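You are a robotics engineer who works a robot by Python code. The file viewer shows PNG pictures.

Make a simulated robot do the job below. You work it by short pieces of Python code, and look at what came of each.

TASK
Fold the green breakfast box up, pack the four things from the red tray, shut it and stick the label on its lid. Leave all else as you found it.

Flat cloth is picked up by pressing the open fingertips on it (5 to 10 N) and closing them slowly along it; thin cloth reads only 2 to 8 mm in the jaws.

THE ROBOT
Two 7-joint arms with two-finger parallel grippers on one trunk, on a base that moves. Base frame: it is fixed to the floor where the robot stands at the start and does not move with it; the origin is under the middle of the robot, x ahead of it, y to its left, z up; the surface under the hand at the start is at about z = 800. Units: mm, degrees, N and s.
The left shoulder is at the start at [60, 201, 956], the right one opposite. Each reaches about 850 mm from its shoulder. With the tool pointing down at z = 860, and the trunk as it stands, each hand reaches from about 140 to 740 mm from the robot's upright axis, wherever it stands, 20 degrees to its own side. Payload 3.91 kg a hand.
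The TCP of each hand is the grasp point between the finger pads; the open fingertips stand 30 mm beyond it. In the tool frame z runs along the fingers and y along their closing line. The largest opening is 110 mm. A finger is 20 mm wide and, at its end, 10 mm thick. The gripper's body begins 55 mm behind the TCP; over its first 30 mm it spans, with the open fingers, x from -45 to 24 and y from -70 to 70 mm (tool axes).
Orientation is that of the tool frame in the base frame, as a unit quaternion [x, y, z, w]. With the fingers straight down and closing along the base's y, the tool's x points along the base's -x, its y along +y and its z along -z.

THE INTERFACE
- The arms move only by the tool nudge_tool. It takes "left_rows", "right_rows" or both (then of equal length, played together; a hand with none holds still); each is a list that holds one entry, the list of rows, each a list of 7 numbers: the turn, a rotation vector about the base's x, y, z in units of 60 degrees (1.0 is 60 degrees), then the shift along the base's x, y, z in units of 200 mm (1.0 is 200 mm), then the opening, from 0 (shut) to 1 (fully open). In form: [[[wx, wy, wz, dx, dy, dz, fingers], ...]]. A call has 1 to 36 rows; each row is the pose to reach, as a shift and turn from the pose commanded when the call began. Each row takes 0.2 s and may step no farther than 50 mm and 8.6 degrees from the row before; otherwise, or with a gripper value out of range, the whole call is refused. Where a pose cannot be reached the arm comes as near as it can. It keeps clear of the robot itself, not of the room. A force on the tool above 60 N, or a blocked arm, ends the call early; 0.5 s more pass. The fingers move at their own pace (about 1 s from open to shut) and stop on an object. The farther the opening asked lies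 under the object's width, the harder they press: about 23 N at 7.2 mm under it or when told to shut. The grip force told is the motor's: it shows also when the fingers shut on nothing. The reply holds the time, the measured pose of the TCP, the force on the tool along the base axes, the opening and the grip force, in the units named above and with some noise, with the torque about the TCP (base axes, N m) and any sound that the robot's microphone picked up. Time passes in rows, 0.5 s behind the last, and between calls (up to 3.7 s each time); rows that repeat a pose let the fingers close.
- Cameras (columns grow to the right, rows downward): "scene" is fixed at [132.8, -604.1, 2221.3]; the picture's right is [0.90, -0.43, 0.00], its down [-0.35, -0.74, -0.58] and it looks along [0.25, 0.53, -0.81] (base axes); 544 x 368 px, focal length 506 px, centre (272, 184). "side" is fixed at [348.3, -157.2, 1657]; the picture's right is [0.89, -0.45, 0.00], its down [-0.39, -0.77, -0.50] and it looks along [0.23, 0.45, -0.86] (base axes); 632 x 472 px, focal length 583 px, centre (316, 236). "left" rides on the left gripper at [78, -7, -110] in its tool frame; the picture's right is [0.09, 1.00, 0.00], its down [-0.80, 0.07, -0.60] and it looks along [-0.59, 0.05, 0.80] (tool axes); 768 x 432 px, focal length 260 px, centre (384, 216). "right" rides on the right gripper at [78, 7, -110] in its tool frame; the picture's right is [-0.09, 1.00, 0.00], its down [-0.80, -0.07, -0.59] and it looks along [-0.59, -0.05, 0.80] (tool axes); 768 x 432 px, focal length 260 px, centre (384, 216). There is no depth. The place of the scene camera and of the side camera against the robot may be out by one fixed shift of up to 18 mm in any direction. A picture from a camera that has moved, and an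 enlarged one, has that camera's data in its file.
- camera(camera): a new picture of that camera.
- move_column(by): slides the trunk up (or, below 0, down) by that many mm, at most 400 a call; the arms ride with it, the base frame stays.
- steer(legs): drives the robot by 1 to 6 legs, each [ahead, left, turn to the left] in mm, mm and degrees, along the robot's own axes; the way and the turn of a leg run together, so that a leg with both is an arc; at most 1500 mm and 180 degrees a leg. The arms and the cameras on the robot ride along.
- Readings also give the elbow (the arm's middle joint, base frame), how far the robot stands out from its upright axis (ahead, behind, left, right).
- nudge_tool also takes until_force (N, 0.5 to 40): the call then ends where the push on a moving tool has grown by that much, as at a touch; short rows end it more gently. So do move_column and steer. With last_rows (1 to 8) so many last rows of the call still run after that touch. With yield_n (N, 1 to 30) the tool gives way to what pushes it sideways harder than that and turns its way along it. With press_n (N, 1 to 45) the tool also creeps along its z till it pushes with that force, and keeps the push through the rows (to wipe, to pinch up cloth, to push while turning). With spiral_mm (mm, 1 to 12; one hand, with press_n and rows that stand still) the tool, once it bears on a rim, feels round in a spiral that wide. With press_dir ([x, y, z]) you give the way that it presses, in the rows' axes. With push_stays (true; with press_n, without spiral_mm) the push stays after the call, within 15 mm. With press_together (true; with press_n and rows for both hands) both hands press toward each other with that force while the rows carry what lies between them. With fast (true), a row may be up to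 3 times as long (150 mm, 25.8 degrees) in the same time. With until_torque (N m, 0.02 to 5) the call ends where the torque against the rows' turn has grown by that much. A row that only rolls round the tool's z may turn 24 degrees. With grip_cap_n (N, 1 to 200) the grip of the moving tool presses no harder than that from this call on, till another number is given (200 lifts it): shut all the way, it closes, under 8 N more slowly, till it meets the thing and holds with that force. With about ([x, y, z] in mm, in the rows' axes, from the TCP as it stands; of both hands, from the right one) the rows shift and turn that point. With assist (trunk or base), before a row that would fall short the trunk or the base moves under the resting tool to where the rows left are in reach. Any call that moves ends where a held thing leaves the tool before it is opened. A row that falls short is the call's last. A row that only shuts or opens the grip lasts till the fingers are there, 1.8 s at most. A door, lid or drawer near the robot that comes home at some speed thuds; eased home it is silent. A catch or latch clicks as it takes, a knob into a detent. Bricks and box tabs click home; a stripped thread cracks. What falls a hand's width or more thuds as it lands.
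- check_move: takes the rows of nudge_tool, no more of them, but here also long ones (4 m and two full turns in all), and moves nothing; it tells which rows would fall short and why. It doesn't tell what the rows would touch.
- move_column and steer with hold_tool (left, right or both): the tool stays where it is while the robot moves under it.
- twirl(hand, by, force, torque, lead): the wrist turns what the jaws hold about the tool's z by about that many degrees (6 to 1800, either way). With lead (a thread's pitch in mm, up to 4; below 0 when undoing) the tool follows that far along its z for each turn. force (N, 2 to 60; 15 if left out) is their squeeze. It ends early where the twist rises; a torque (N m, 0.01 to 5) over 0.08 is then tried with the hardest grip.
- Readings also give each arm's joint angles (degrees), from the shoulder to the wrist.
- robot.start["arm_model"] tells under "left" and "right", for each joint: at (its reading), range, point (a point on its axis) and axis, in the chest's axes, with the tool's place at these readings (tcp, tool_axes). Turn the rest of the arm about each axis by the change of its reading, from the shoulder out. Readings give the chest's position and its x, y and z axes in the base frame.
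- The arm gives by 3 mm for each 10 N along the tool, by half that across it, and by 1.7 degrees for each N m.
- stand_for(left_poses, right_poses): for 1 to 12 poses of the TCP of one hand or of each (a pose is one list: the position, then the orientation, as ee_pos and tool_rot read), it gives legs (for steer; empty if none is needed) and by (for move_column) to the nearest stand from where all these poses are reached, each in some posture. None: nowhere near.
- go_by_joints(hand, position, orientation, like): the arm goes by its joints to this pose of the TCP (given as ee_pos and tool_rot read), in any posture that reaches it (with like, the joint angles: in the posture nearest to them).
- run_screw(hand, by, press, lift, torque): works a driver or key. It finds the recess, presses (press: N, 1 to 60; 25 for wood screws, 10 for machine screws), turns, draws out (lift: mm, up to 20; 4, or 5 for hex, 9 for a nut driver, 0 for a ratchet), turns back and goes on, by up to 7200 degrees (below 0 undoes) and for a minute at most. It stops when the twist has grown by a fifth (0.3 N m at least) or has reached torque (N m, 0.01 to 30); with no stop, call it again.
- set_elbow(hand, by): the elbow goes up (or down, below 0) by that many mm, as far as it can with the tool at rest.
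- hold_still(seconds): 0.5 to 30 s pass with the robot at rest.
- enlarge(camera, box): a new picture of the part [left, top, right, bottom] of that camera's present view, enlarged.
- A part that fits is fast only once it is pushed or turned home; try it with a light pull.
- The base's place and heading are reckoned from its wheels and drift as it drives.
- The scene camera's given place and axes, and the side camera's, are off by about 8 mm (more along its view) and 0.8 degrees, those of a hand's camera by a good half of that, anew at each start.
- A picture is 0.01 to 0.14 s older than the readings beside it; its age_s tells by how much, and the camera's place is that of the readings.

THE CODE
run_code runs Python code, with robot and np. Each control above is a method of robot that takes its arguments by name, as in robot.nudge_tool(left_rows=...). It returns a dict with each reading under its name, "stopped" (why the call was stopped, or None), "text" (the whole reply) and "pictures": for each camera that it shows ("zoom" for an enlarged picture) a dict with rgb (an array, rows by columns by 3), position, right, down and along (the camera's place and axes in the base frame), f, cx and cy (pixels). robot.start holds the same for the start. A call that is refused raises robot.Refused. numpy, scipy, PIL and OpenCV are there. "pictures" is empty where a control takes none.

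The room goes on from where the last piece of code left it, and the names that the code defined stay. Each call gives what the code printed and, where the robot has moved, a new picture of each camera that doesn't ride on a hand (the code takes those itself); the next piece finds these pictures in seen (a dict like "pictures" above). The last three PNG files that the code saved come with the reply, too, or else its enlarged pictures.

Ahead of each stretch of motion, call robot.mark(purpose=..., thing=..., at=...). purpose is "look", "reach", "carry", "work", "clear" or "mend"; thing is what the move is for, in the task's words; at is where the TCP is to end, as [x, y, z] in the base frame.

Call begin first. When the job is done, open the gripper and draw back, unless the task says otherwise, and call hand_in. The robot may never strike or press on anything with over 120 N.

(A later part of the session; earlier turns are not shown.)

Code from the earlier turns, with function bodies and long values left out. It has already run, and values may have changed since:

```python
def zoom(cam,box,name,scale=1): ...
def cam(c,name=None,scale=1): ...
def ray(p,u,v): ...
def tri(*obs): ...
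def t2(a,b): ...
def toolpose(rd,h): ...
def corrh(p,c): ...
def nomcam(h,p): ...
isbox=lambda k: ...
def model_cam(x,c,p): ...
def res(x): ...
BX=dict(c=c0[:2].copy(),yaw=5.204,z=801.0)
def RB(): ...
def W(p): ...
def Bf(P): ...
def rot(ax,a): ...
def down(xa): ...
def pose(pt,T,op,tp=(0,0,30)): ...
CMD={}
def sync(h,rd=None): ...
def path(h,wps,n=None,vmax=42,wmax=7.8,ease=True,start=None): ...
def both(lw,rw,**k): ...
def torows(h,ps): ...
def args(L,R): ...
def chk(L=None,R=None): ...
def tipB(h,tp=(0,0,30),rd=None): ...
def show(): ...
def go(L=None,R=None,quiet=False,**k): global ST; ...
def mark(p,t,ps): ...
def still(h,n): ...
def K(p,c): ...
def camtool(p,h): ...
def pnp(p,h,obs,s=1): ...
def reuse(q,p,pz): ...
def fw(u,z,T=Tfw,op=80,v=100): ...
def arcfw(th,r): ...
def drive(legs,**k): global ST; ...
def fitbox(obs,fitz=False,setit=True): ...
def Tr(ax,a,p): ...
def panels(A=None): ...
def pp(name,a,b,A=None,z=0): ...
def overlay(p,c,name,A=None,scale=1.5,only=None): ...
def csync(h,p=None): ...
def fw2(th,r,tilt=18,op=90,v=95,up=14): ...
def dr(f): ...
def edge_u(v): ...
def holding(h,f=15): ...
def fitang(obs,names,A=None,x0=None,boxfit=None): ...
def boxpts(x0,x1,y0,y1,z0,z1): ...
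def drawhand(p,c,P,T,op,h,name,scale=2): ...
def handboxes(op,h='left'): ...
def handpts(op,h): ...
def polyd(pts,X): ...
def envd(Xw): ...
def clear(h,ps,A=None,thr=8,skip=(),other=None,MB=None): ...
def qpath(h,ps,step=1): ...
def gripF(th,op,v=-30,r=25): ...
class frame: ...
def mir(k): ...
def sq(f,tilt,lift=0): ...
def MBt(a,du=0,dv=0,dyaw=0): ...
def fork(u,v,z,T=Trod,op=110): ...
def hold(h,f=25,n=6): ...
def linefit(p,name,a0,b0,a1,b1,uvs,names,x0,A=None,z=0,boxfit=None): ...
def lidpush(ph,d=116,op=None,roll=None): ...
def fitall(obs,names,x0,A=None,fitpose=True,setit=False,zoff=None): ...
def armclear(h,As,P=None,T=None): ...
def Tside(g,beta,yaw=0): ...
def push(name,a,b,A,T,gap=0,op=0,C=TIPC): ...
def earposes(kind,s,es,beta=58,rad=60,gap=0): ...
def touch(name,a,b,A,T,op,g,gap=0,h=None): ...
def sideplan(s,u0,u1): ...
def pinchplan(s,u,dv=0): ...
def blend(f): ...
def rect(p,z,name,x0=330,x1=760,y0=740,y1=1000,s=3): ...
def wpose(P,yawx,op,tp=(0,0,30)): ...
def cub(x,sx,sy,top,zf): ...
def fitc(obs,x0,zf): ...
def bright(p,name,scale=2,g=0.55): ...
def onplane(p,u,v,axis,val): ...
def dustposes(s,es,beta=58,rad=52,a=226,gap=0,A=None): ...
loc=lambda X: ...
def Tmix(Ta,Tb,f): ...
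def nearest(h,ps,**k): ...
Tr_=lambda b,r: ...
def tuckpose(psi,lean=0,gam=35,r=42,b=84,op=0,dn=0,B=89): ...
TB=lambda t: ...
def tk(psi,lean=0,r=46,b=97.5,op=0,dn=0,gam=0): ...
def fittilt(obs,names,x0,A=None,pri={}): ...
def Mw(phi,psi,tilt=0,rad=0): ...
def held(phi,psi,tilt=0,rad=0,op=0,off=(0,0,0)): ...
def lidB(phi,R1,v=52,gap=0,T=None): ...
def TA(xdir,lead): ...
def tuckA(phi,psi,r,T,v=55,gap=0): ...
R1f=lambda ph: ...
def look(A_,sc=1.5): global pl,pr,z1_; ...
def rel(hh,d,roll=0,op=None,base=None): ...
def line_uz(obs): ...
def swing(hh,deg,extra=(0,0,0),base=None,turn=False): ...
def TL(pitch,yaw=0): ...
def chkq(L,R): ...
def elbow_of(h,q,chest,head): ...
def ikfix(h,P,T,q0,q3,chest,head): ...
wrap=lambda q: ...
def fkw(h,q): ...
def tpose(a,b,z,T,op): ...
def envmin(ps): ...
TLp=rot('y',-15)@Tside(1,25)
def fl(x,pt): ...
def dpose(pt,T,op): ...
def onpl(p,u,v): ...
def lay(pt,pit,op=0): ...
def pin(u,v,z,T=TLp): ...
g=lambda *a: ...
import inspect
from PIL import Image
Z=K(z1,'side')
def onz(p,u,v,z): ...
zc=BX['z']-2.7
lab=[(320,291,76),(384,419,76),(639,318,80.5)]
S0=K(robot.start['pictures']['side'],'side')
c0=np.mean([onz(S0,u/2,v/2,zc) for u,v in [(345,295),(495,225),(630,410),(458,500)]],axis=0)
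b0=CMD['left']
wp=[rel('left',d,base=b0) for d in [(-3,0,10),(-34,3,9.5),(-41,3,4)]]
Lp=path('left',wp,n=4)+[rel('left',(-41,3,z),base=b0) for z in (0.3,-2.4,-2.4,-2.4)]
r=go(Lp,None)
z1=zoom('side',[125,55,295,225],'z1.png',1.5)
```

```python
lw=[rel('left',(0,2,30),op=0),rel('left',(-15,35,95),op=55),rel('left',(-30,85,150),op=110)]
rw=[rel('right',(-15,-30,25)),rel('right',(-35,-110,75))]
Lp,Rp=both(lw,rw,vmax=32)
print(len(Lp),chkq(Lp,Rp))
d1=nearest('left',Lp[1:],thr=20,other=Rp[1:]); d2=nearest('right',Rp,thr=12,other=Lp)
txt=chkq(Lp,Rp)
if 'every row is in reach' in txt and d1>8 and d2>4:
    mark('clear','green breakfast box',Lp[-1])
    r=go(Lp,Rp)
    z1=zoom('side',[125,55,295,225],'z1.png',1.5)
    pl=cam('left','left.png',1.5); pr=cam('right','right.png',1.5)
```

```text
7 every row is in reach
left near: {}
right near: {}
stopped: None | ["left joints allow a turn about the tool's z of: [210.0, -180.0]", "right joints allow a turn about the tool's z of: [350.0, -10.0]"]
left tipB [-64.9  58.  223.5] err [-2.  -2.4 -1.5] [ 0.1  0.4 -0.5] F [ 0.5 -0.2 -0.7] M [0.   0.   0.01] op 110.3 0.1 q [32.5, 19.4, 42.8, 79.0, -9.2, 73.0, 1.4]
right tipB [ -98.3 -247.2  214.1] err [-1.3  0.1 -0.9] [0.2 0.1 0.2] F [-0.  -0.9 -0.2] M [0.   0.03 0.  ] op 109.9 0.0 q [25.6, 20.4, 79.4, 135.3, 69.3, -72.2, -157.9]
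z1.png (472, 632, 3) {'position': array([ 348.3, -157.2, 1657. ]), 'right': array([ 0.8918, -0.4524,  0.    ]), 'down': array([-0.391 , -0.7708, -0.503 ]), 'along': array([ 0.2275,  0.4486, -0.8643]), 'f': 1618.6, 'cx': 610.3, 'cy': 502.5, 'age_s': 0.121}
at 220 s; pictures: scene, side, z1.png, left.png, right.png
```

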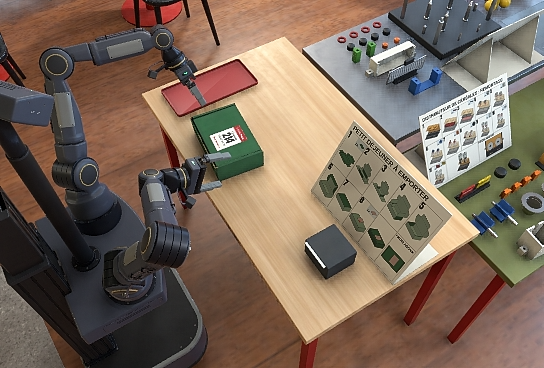

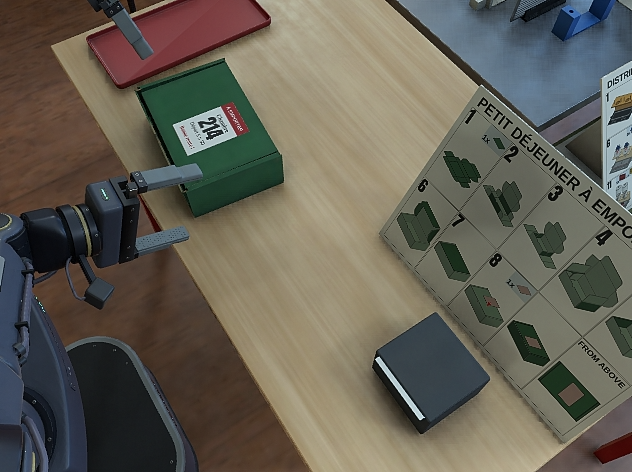

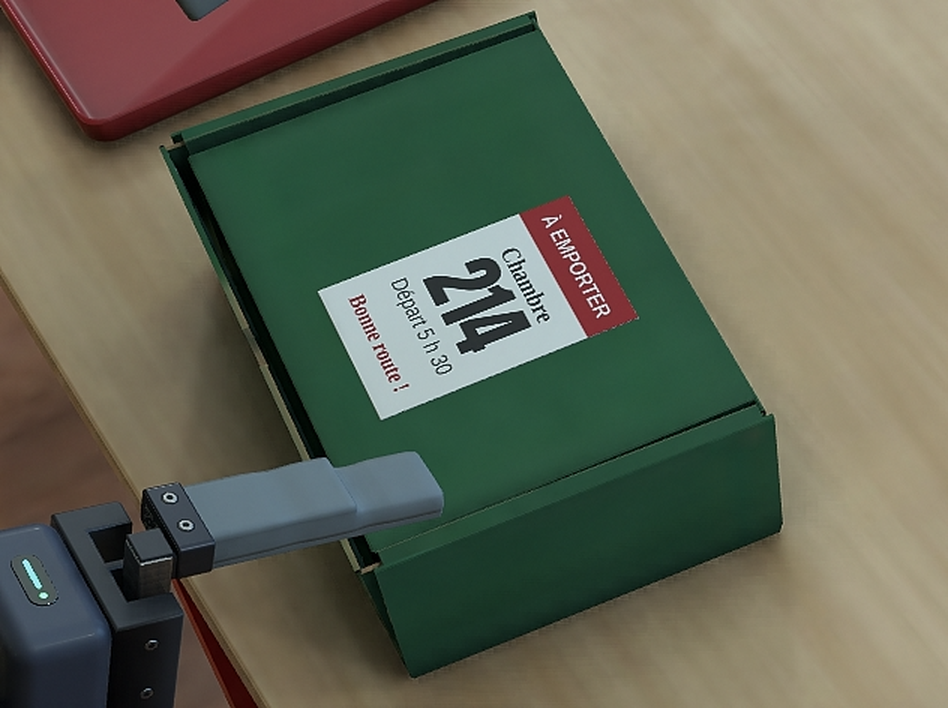

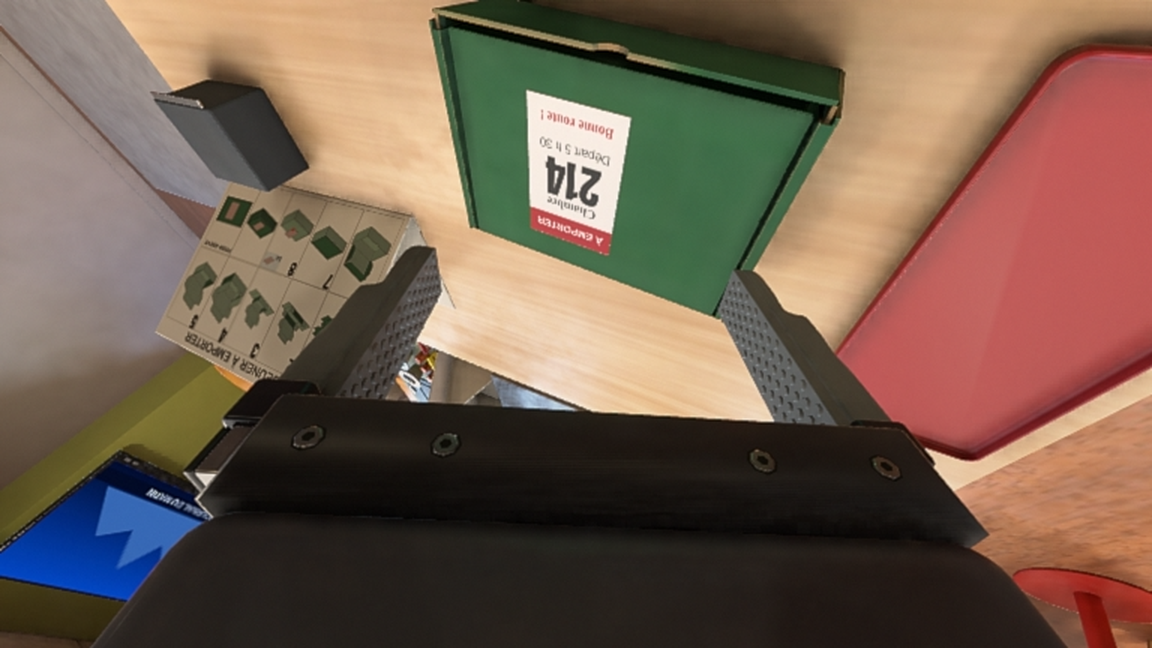

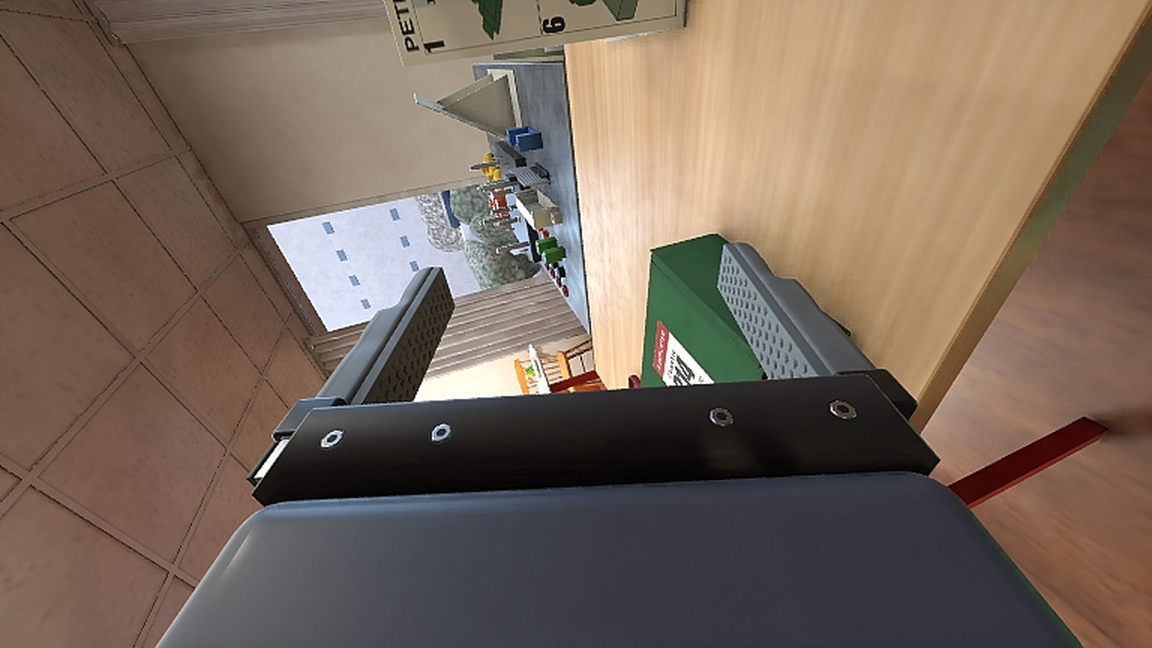

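```python
a=robot.start['pictures']['scene']['rgb']; b=cam('scene')['rgb']
Image.fromarray(np.concatenate([a,b],axis=0)).resize((1088,1472),Image.LANCZOS).save('cmp.png')
a=robot.start['pictures']['side']['rgb'].astype(float); b=cam('side')['rgb'].astype(float)
Image.fromarray(((a+b)/2).astype(np.uint8)).resize((1264,944),Image.LANCZOS).save('blend.png')
z=zoom('left',[270,0,590,220],'zl.png',1.5)
```

```text
zl.png (432, 768, 3) {'position': array([ 296.3,  645.5, 1132.3]), 'right': array([-0.0606,  0.9015, -0.4284]), 'down': array([0.6112, 0.3729, 0.6981]), 'along': array([ 0.7892, -0.2196, -0.5736]), 'f': 510.3, 'cx': 293.7, 'cy': 424.1, 'age_s': 0.045}
at 220 s; pictures: cmp.png, blend.png, zl.png
```

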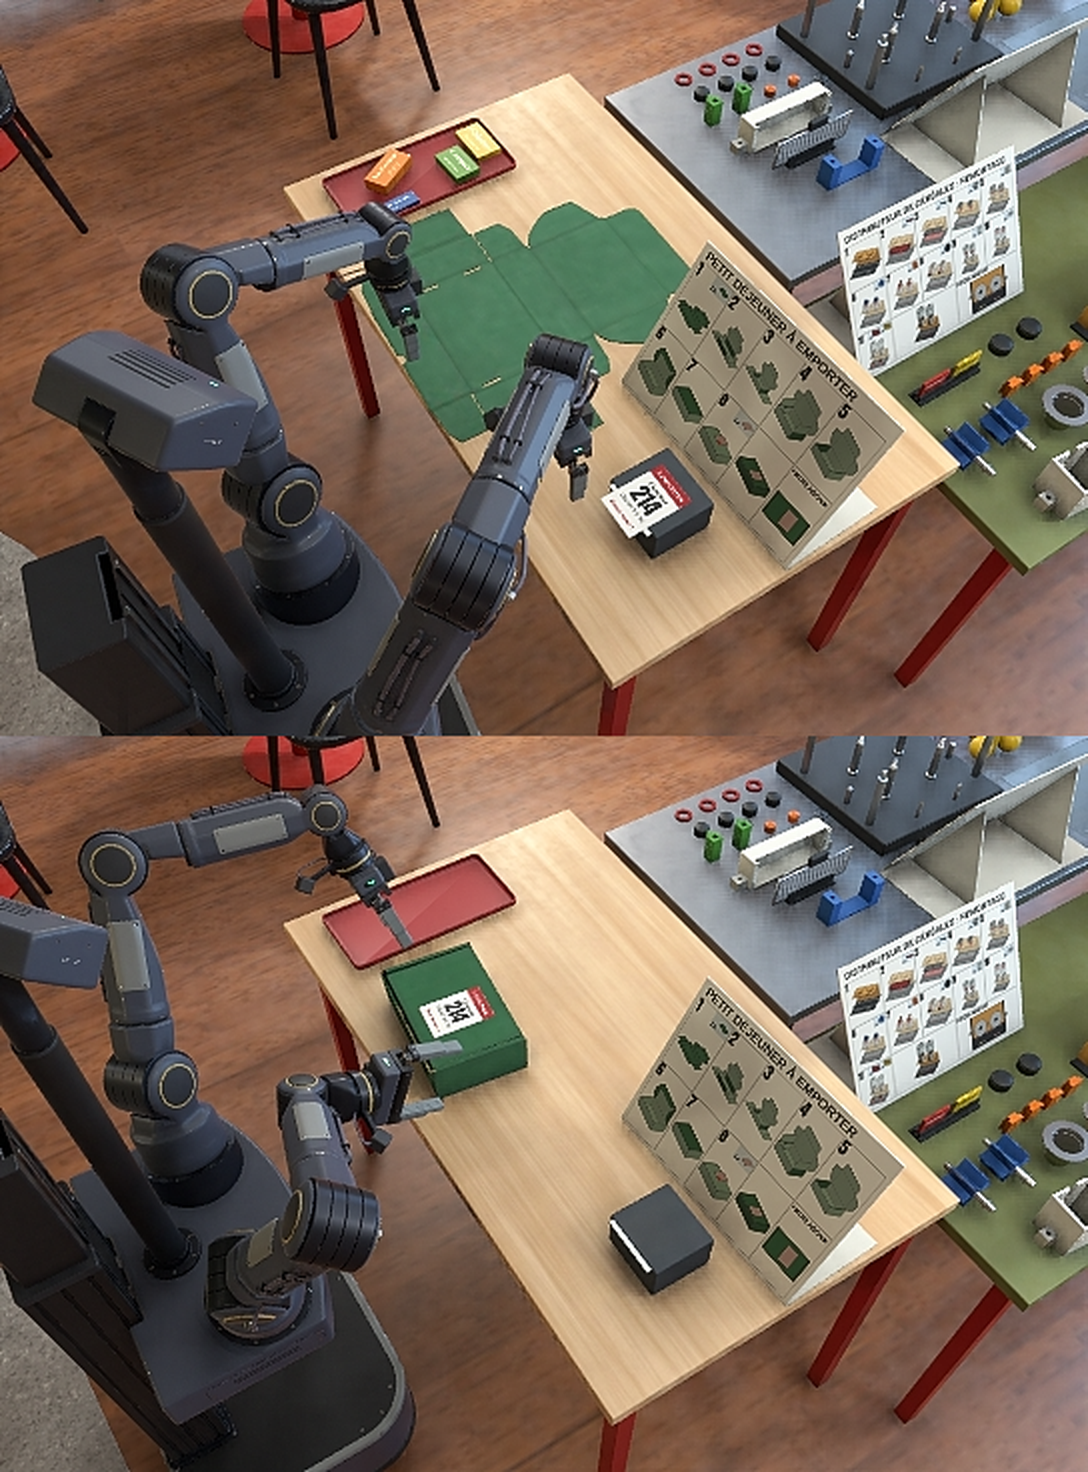

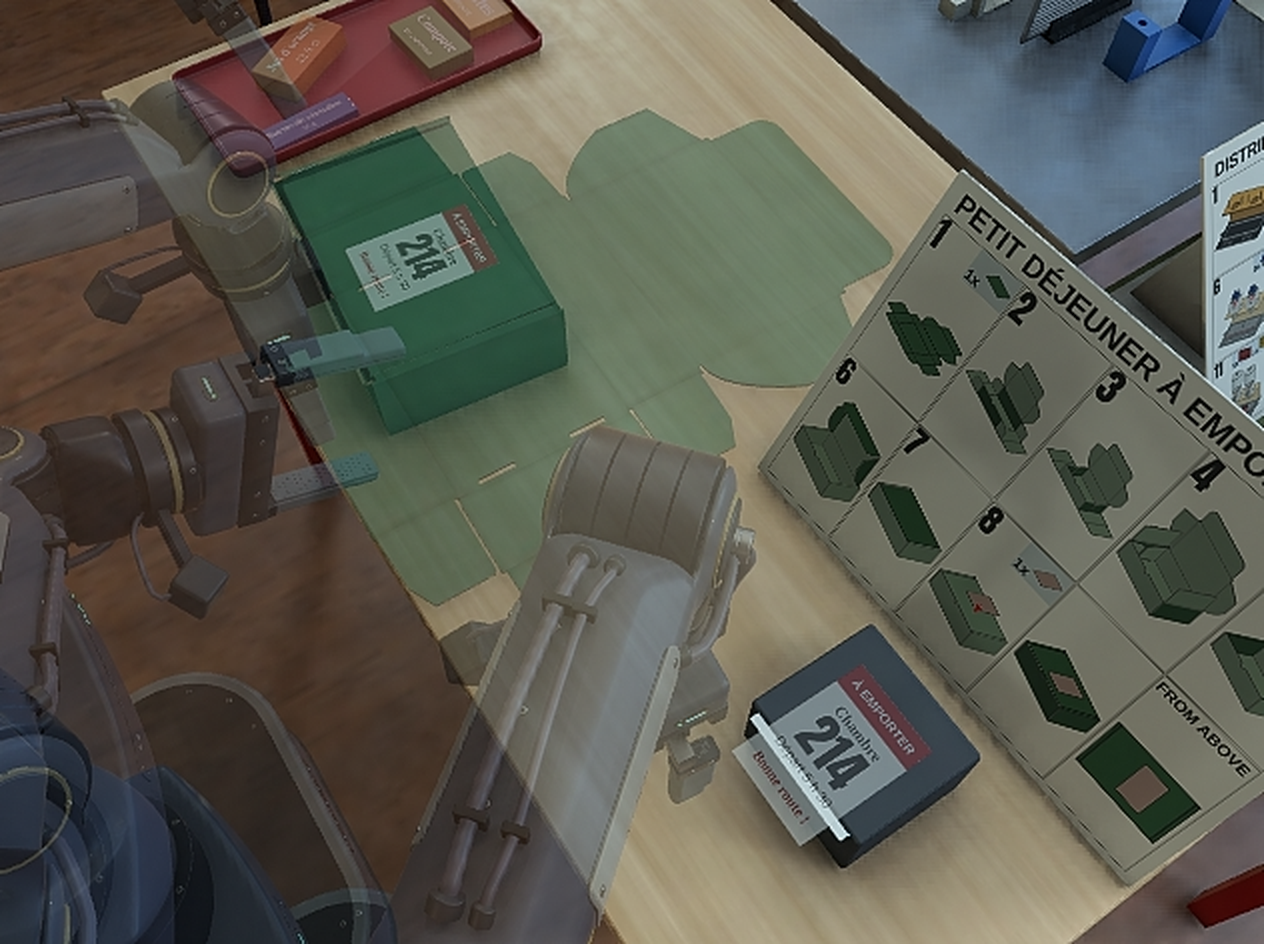

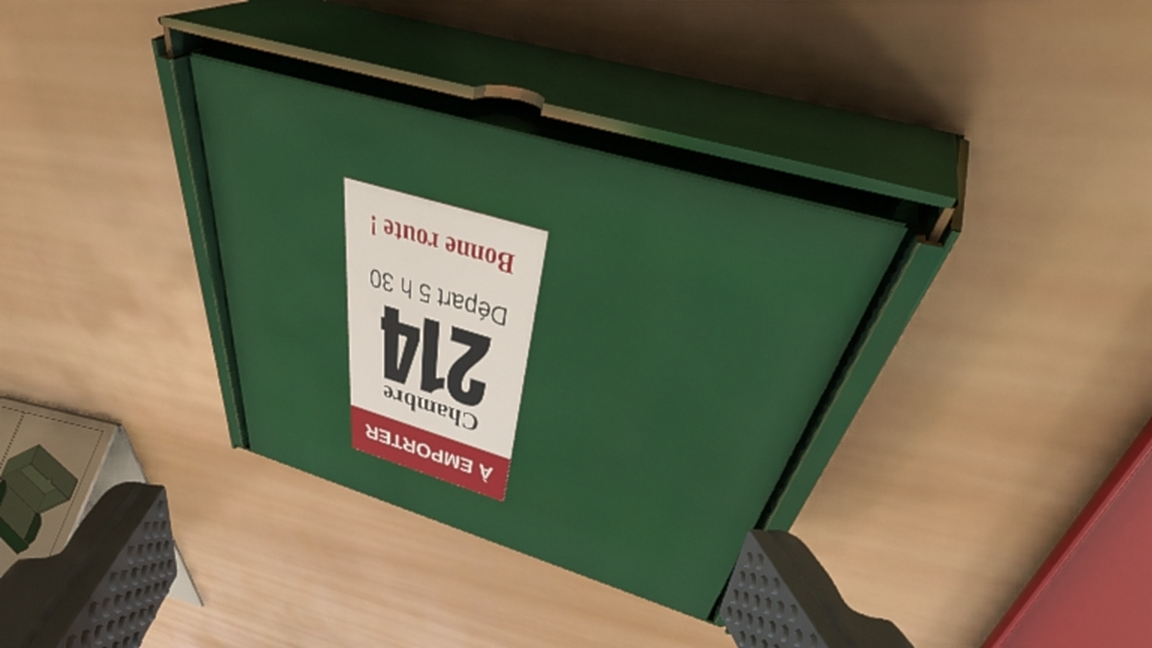

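```python
Z=K(z1,'side'); ZL=K(z,'left')
pts={'front top L':((161,149),(953,209)),'front top R':((358,572),(161,21)),'lid front L':((189,158),(907,227)),'side top L front':((173,137),(959,232)),'label near L':((318,291),(548,232)),'label near R':((381,419),(344,178)),'label far R':((639,318),(353,447)),'label far L':((570,196),(504,500))}
for n,(a,b) in pts.items():
    X,res=tri((Z,a[0]/1.5,a[1]/1.5),(ZL,b[0]/1.5,b[1]/1.5)); print(n,Bf(X).round(1),res)
for n,(u,v) in {'front bottom L':(966,139),'front bottom R':(250,0)}.items(): print(n,Bf(onz(ZL,u/1.5,v/1.5,BX['z']-1)).round(1))
```

```text
front top L [-92.1 128.5  71.6] [array([ 0.7, -0.8]), array([ 0.4, -2. ])]
front top R [ -92.6 -123.6   73.5] [array([-0.7,  0.5]), array([0.2, 1.2])]
lid front L [-83.5 120.9  68.2] [array([-0.3,  0.3]), array([-0.2,  0.7])]
side top L front [-86.1 133.1  71. ] [array([-0.4,  0.3]), array([-0.3,  0.8])]
label near L [-58.8  20.6  71.4] [array([-0.5,  0.4]), array([-0.1,  0.9])]
label near R [-58.6 -55.7  72.2] [array([-0.7,  0.5]), array([0. , 1.1])]
label far R [ 55.4 -55.2  74.4] [array([-0.3,  0.3]), array([0. , 0.4])]
label far L [55.6 20.9 73.5] [array([-0.4,  0.7]), array([-0. ,  0.7])]
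front bottom L [-87.7 131.4  -1. ]
front bottom R [ -83.6 -140.8   -1. ]
at 220 s; pictures: none, as the robot has not moved
```

Request:
hand_in()

```text
Handed in.
```

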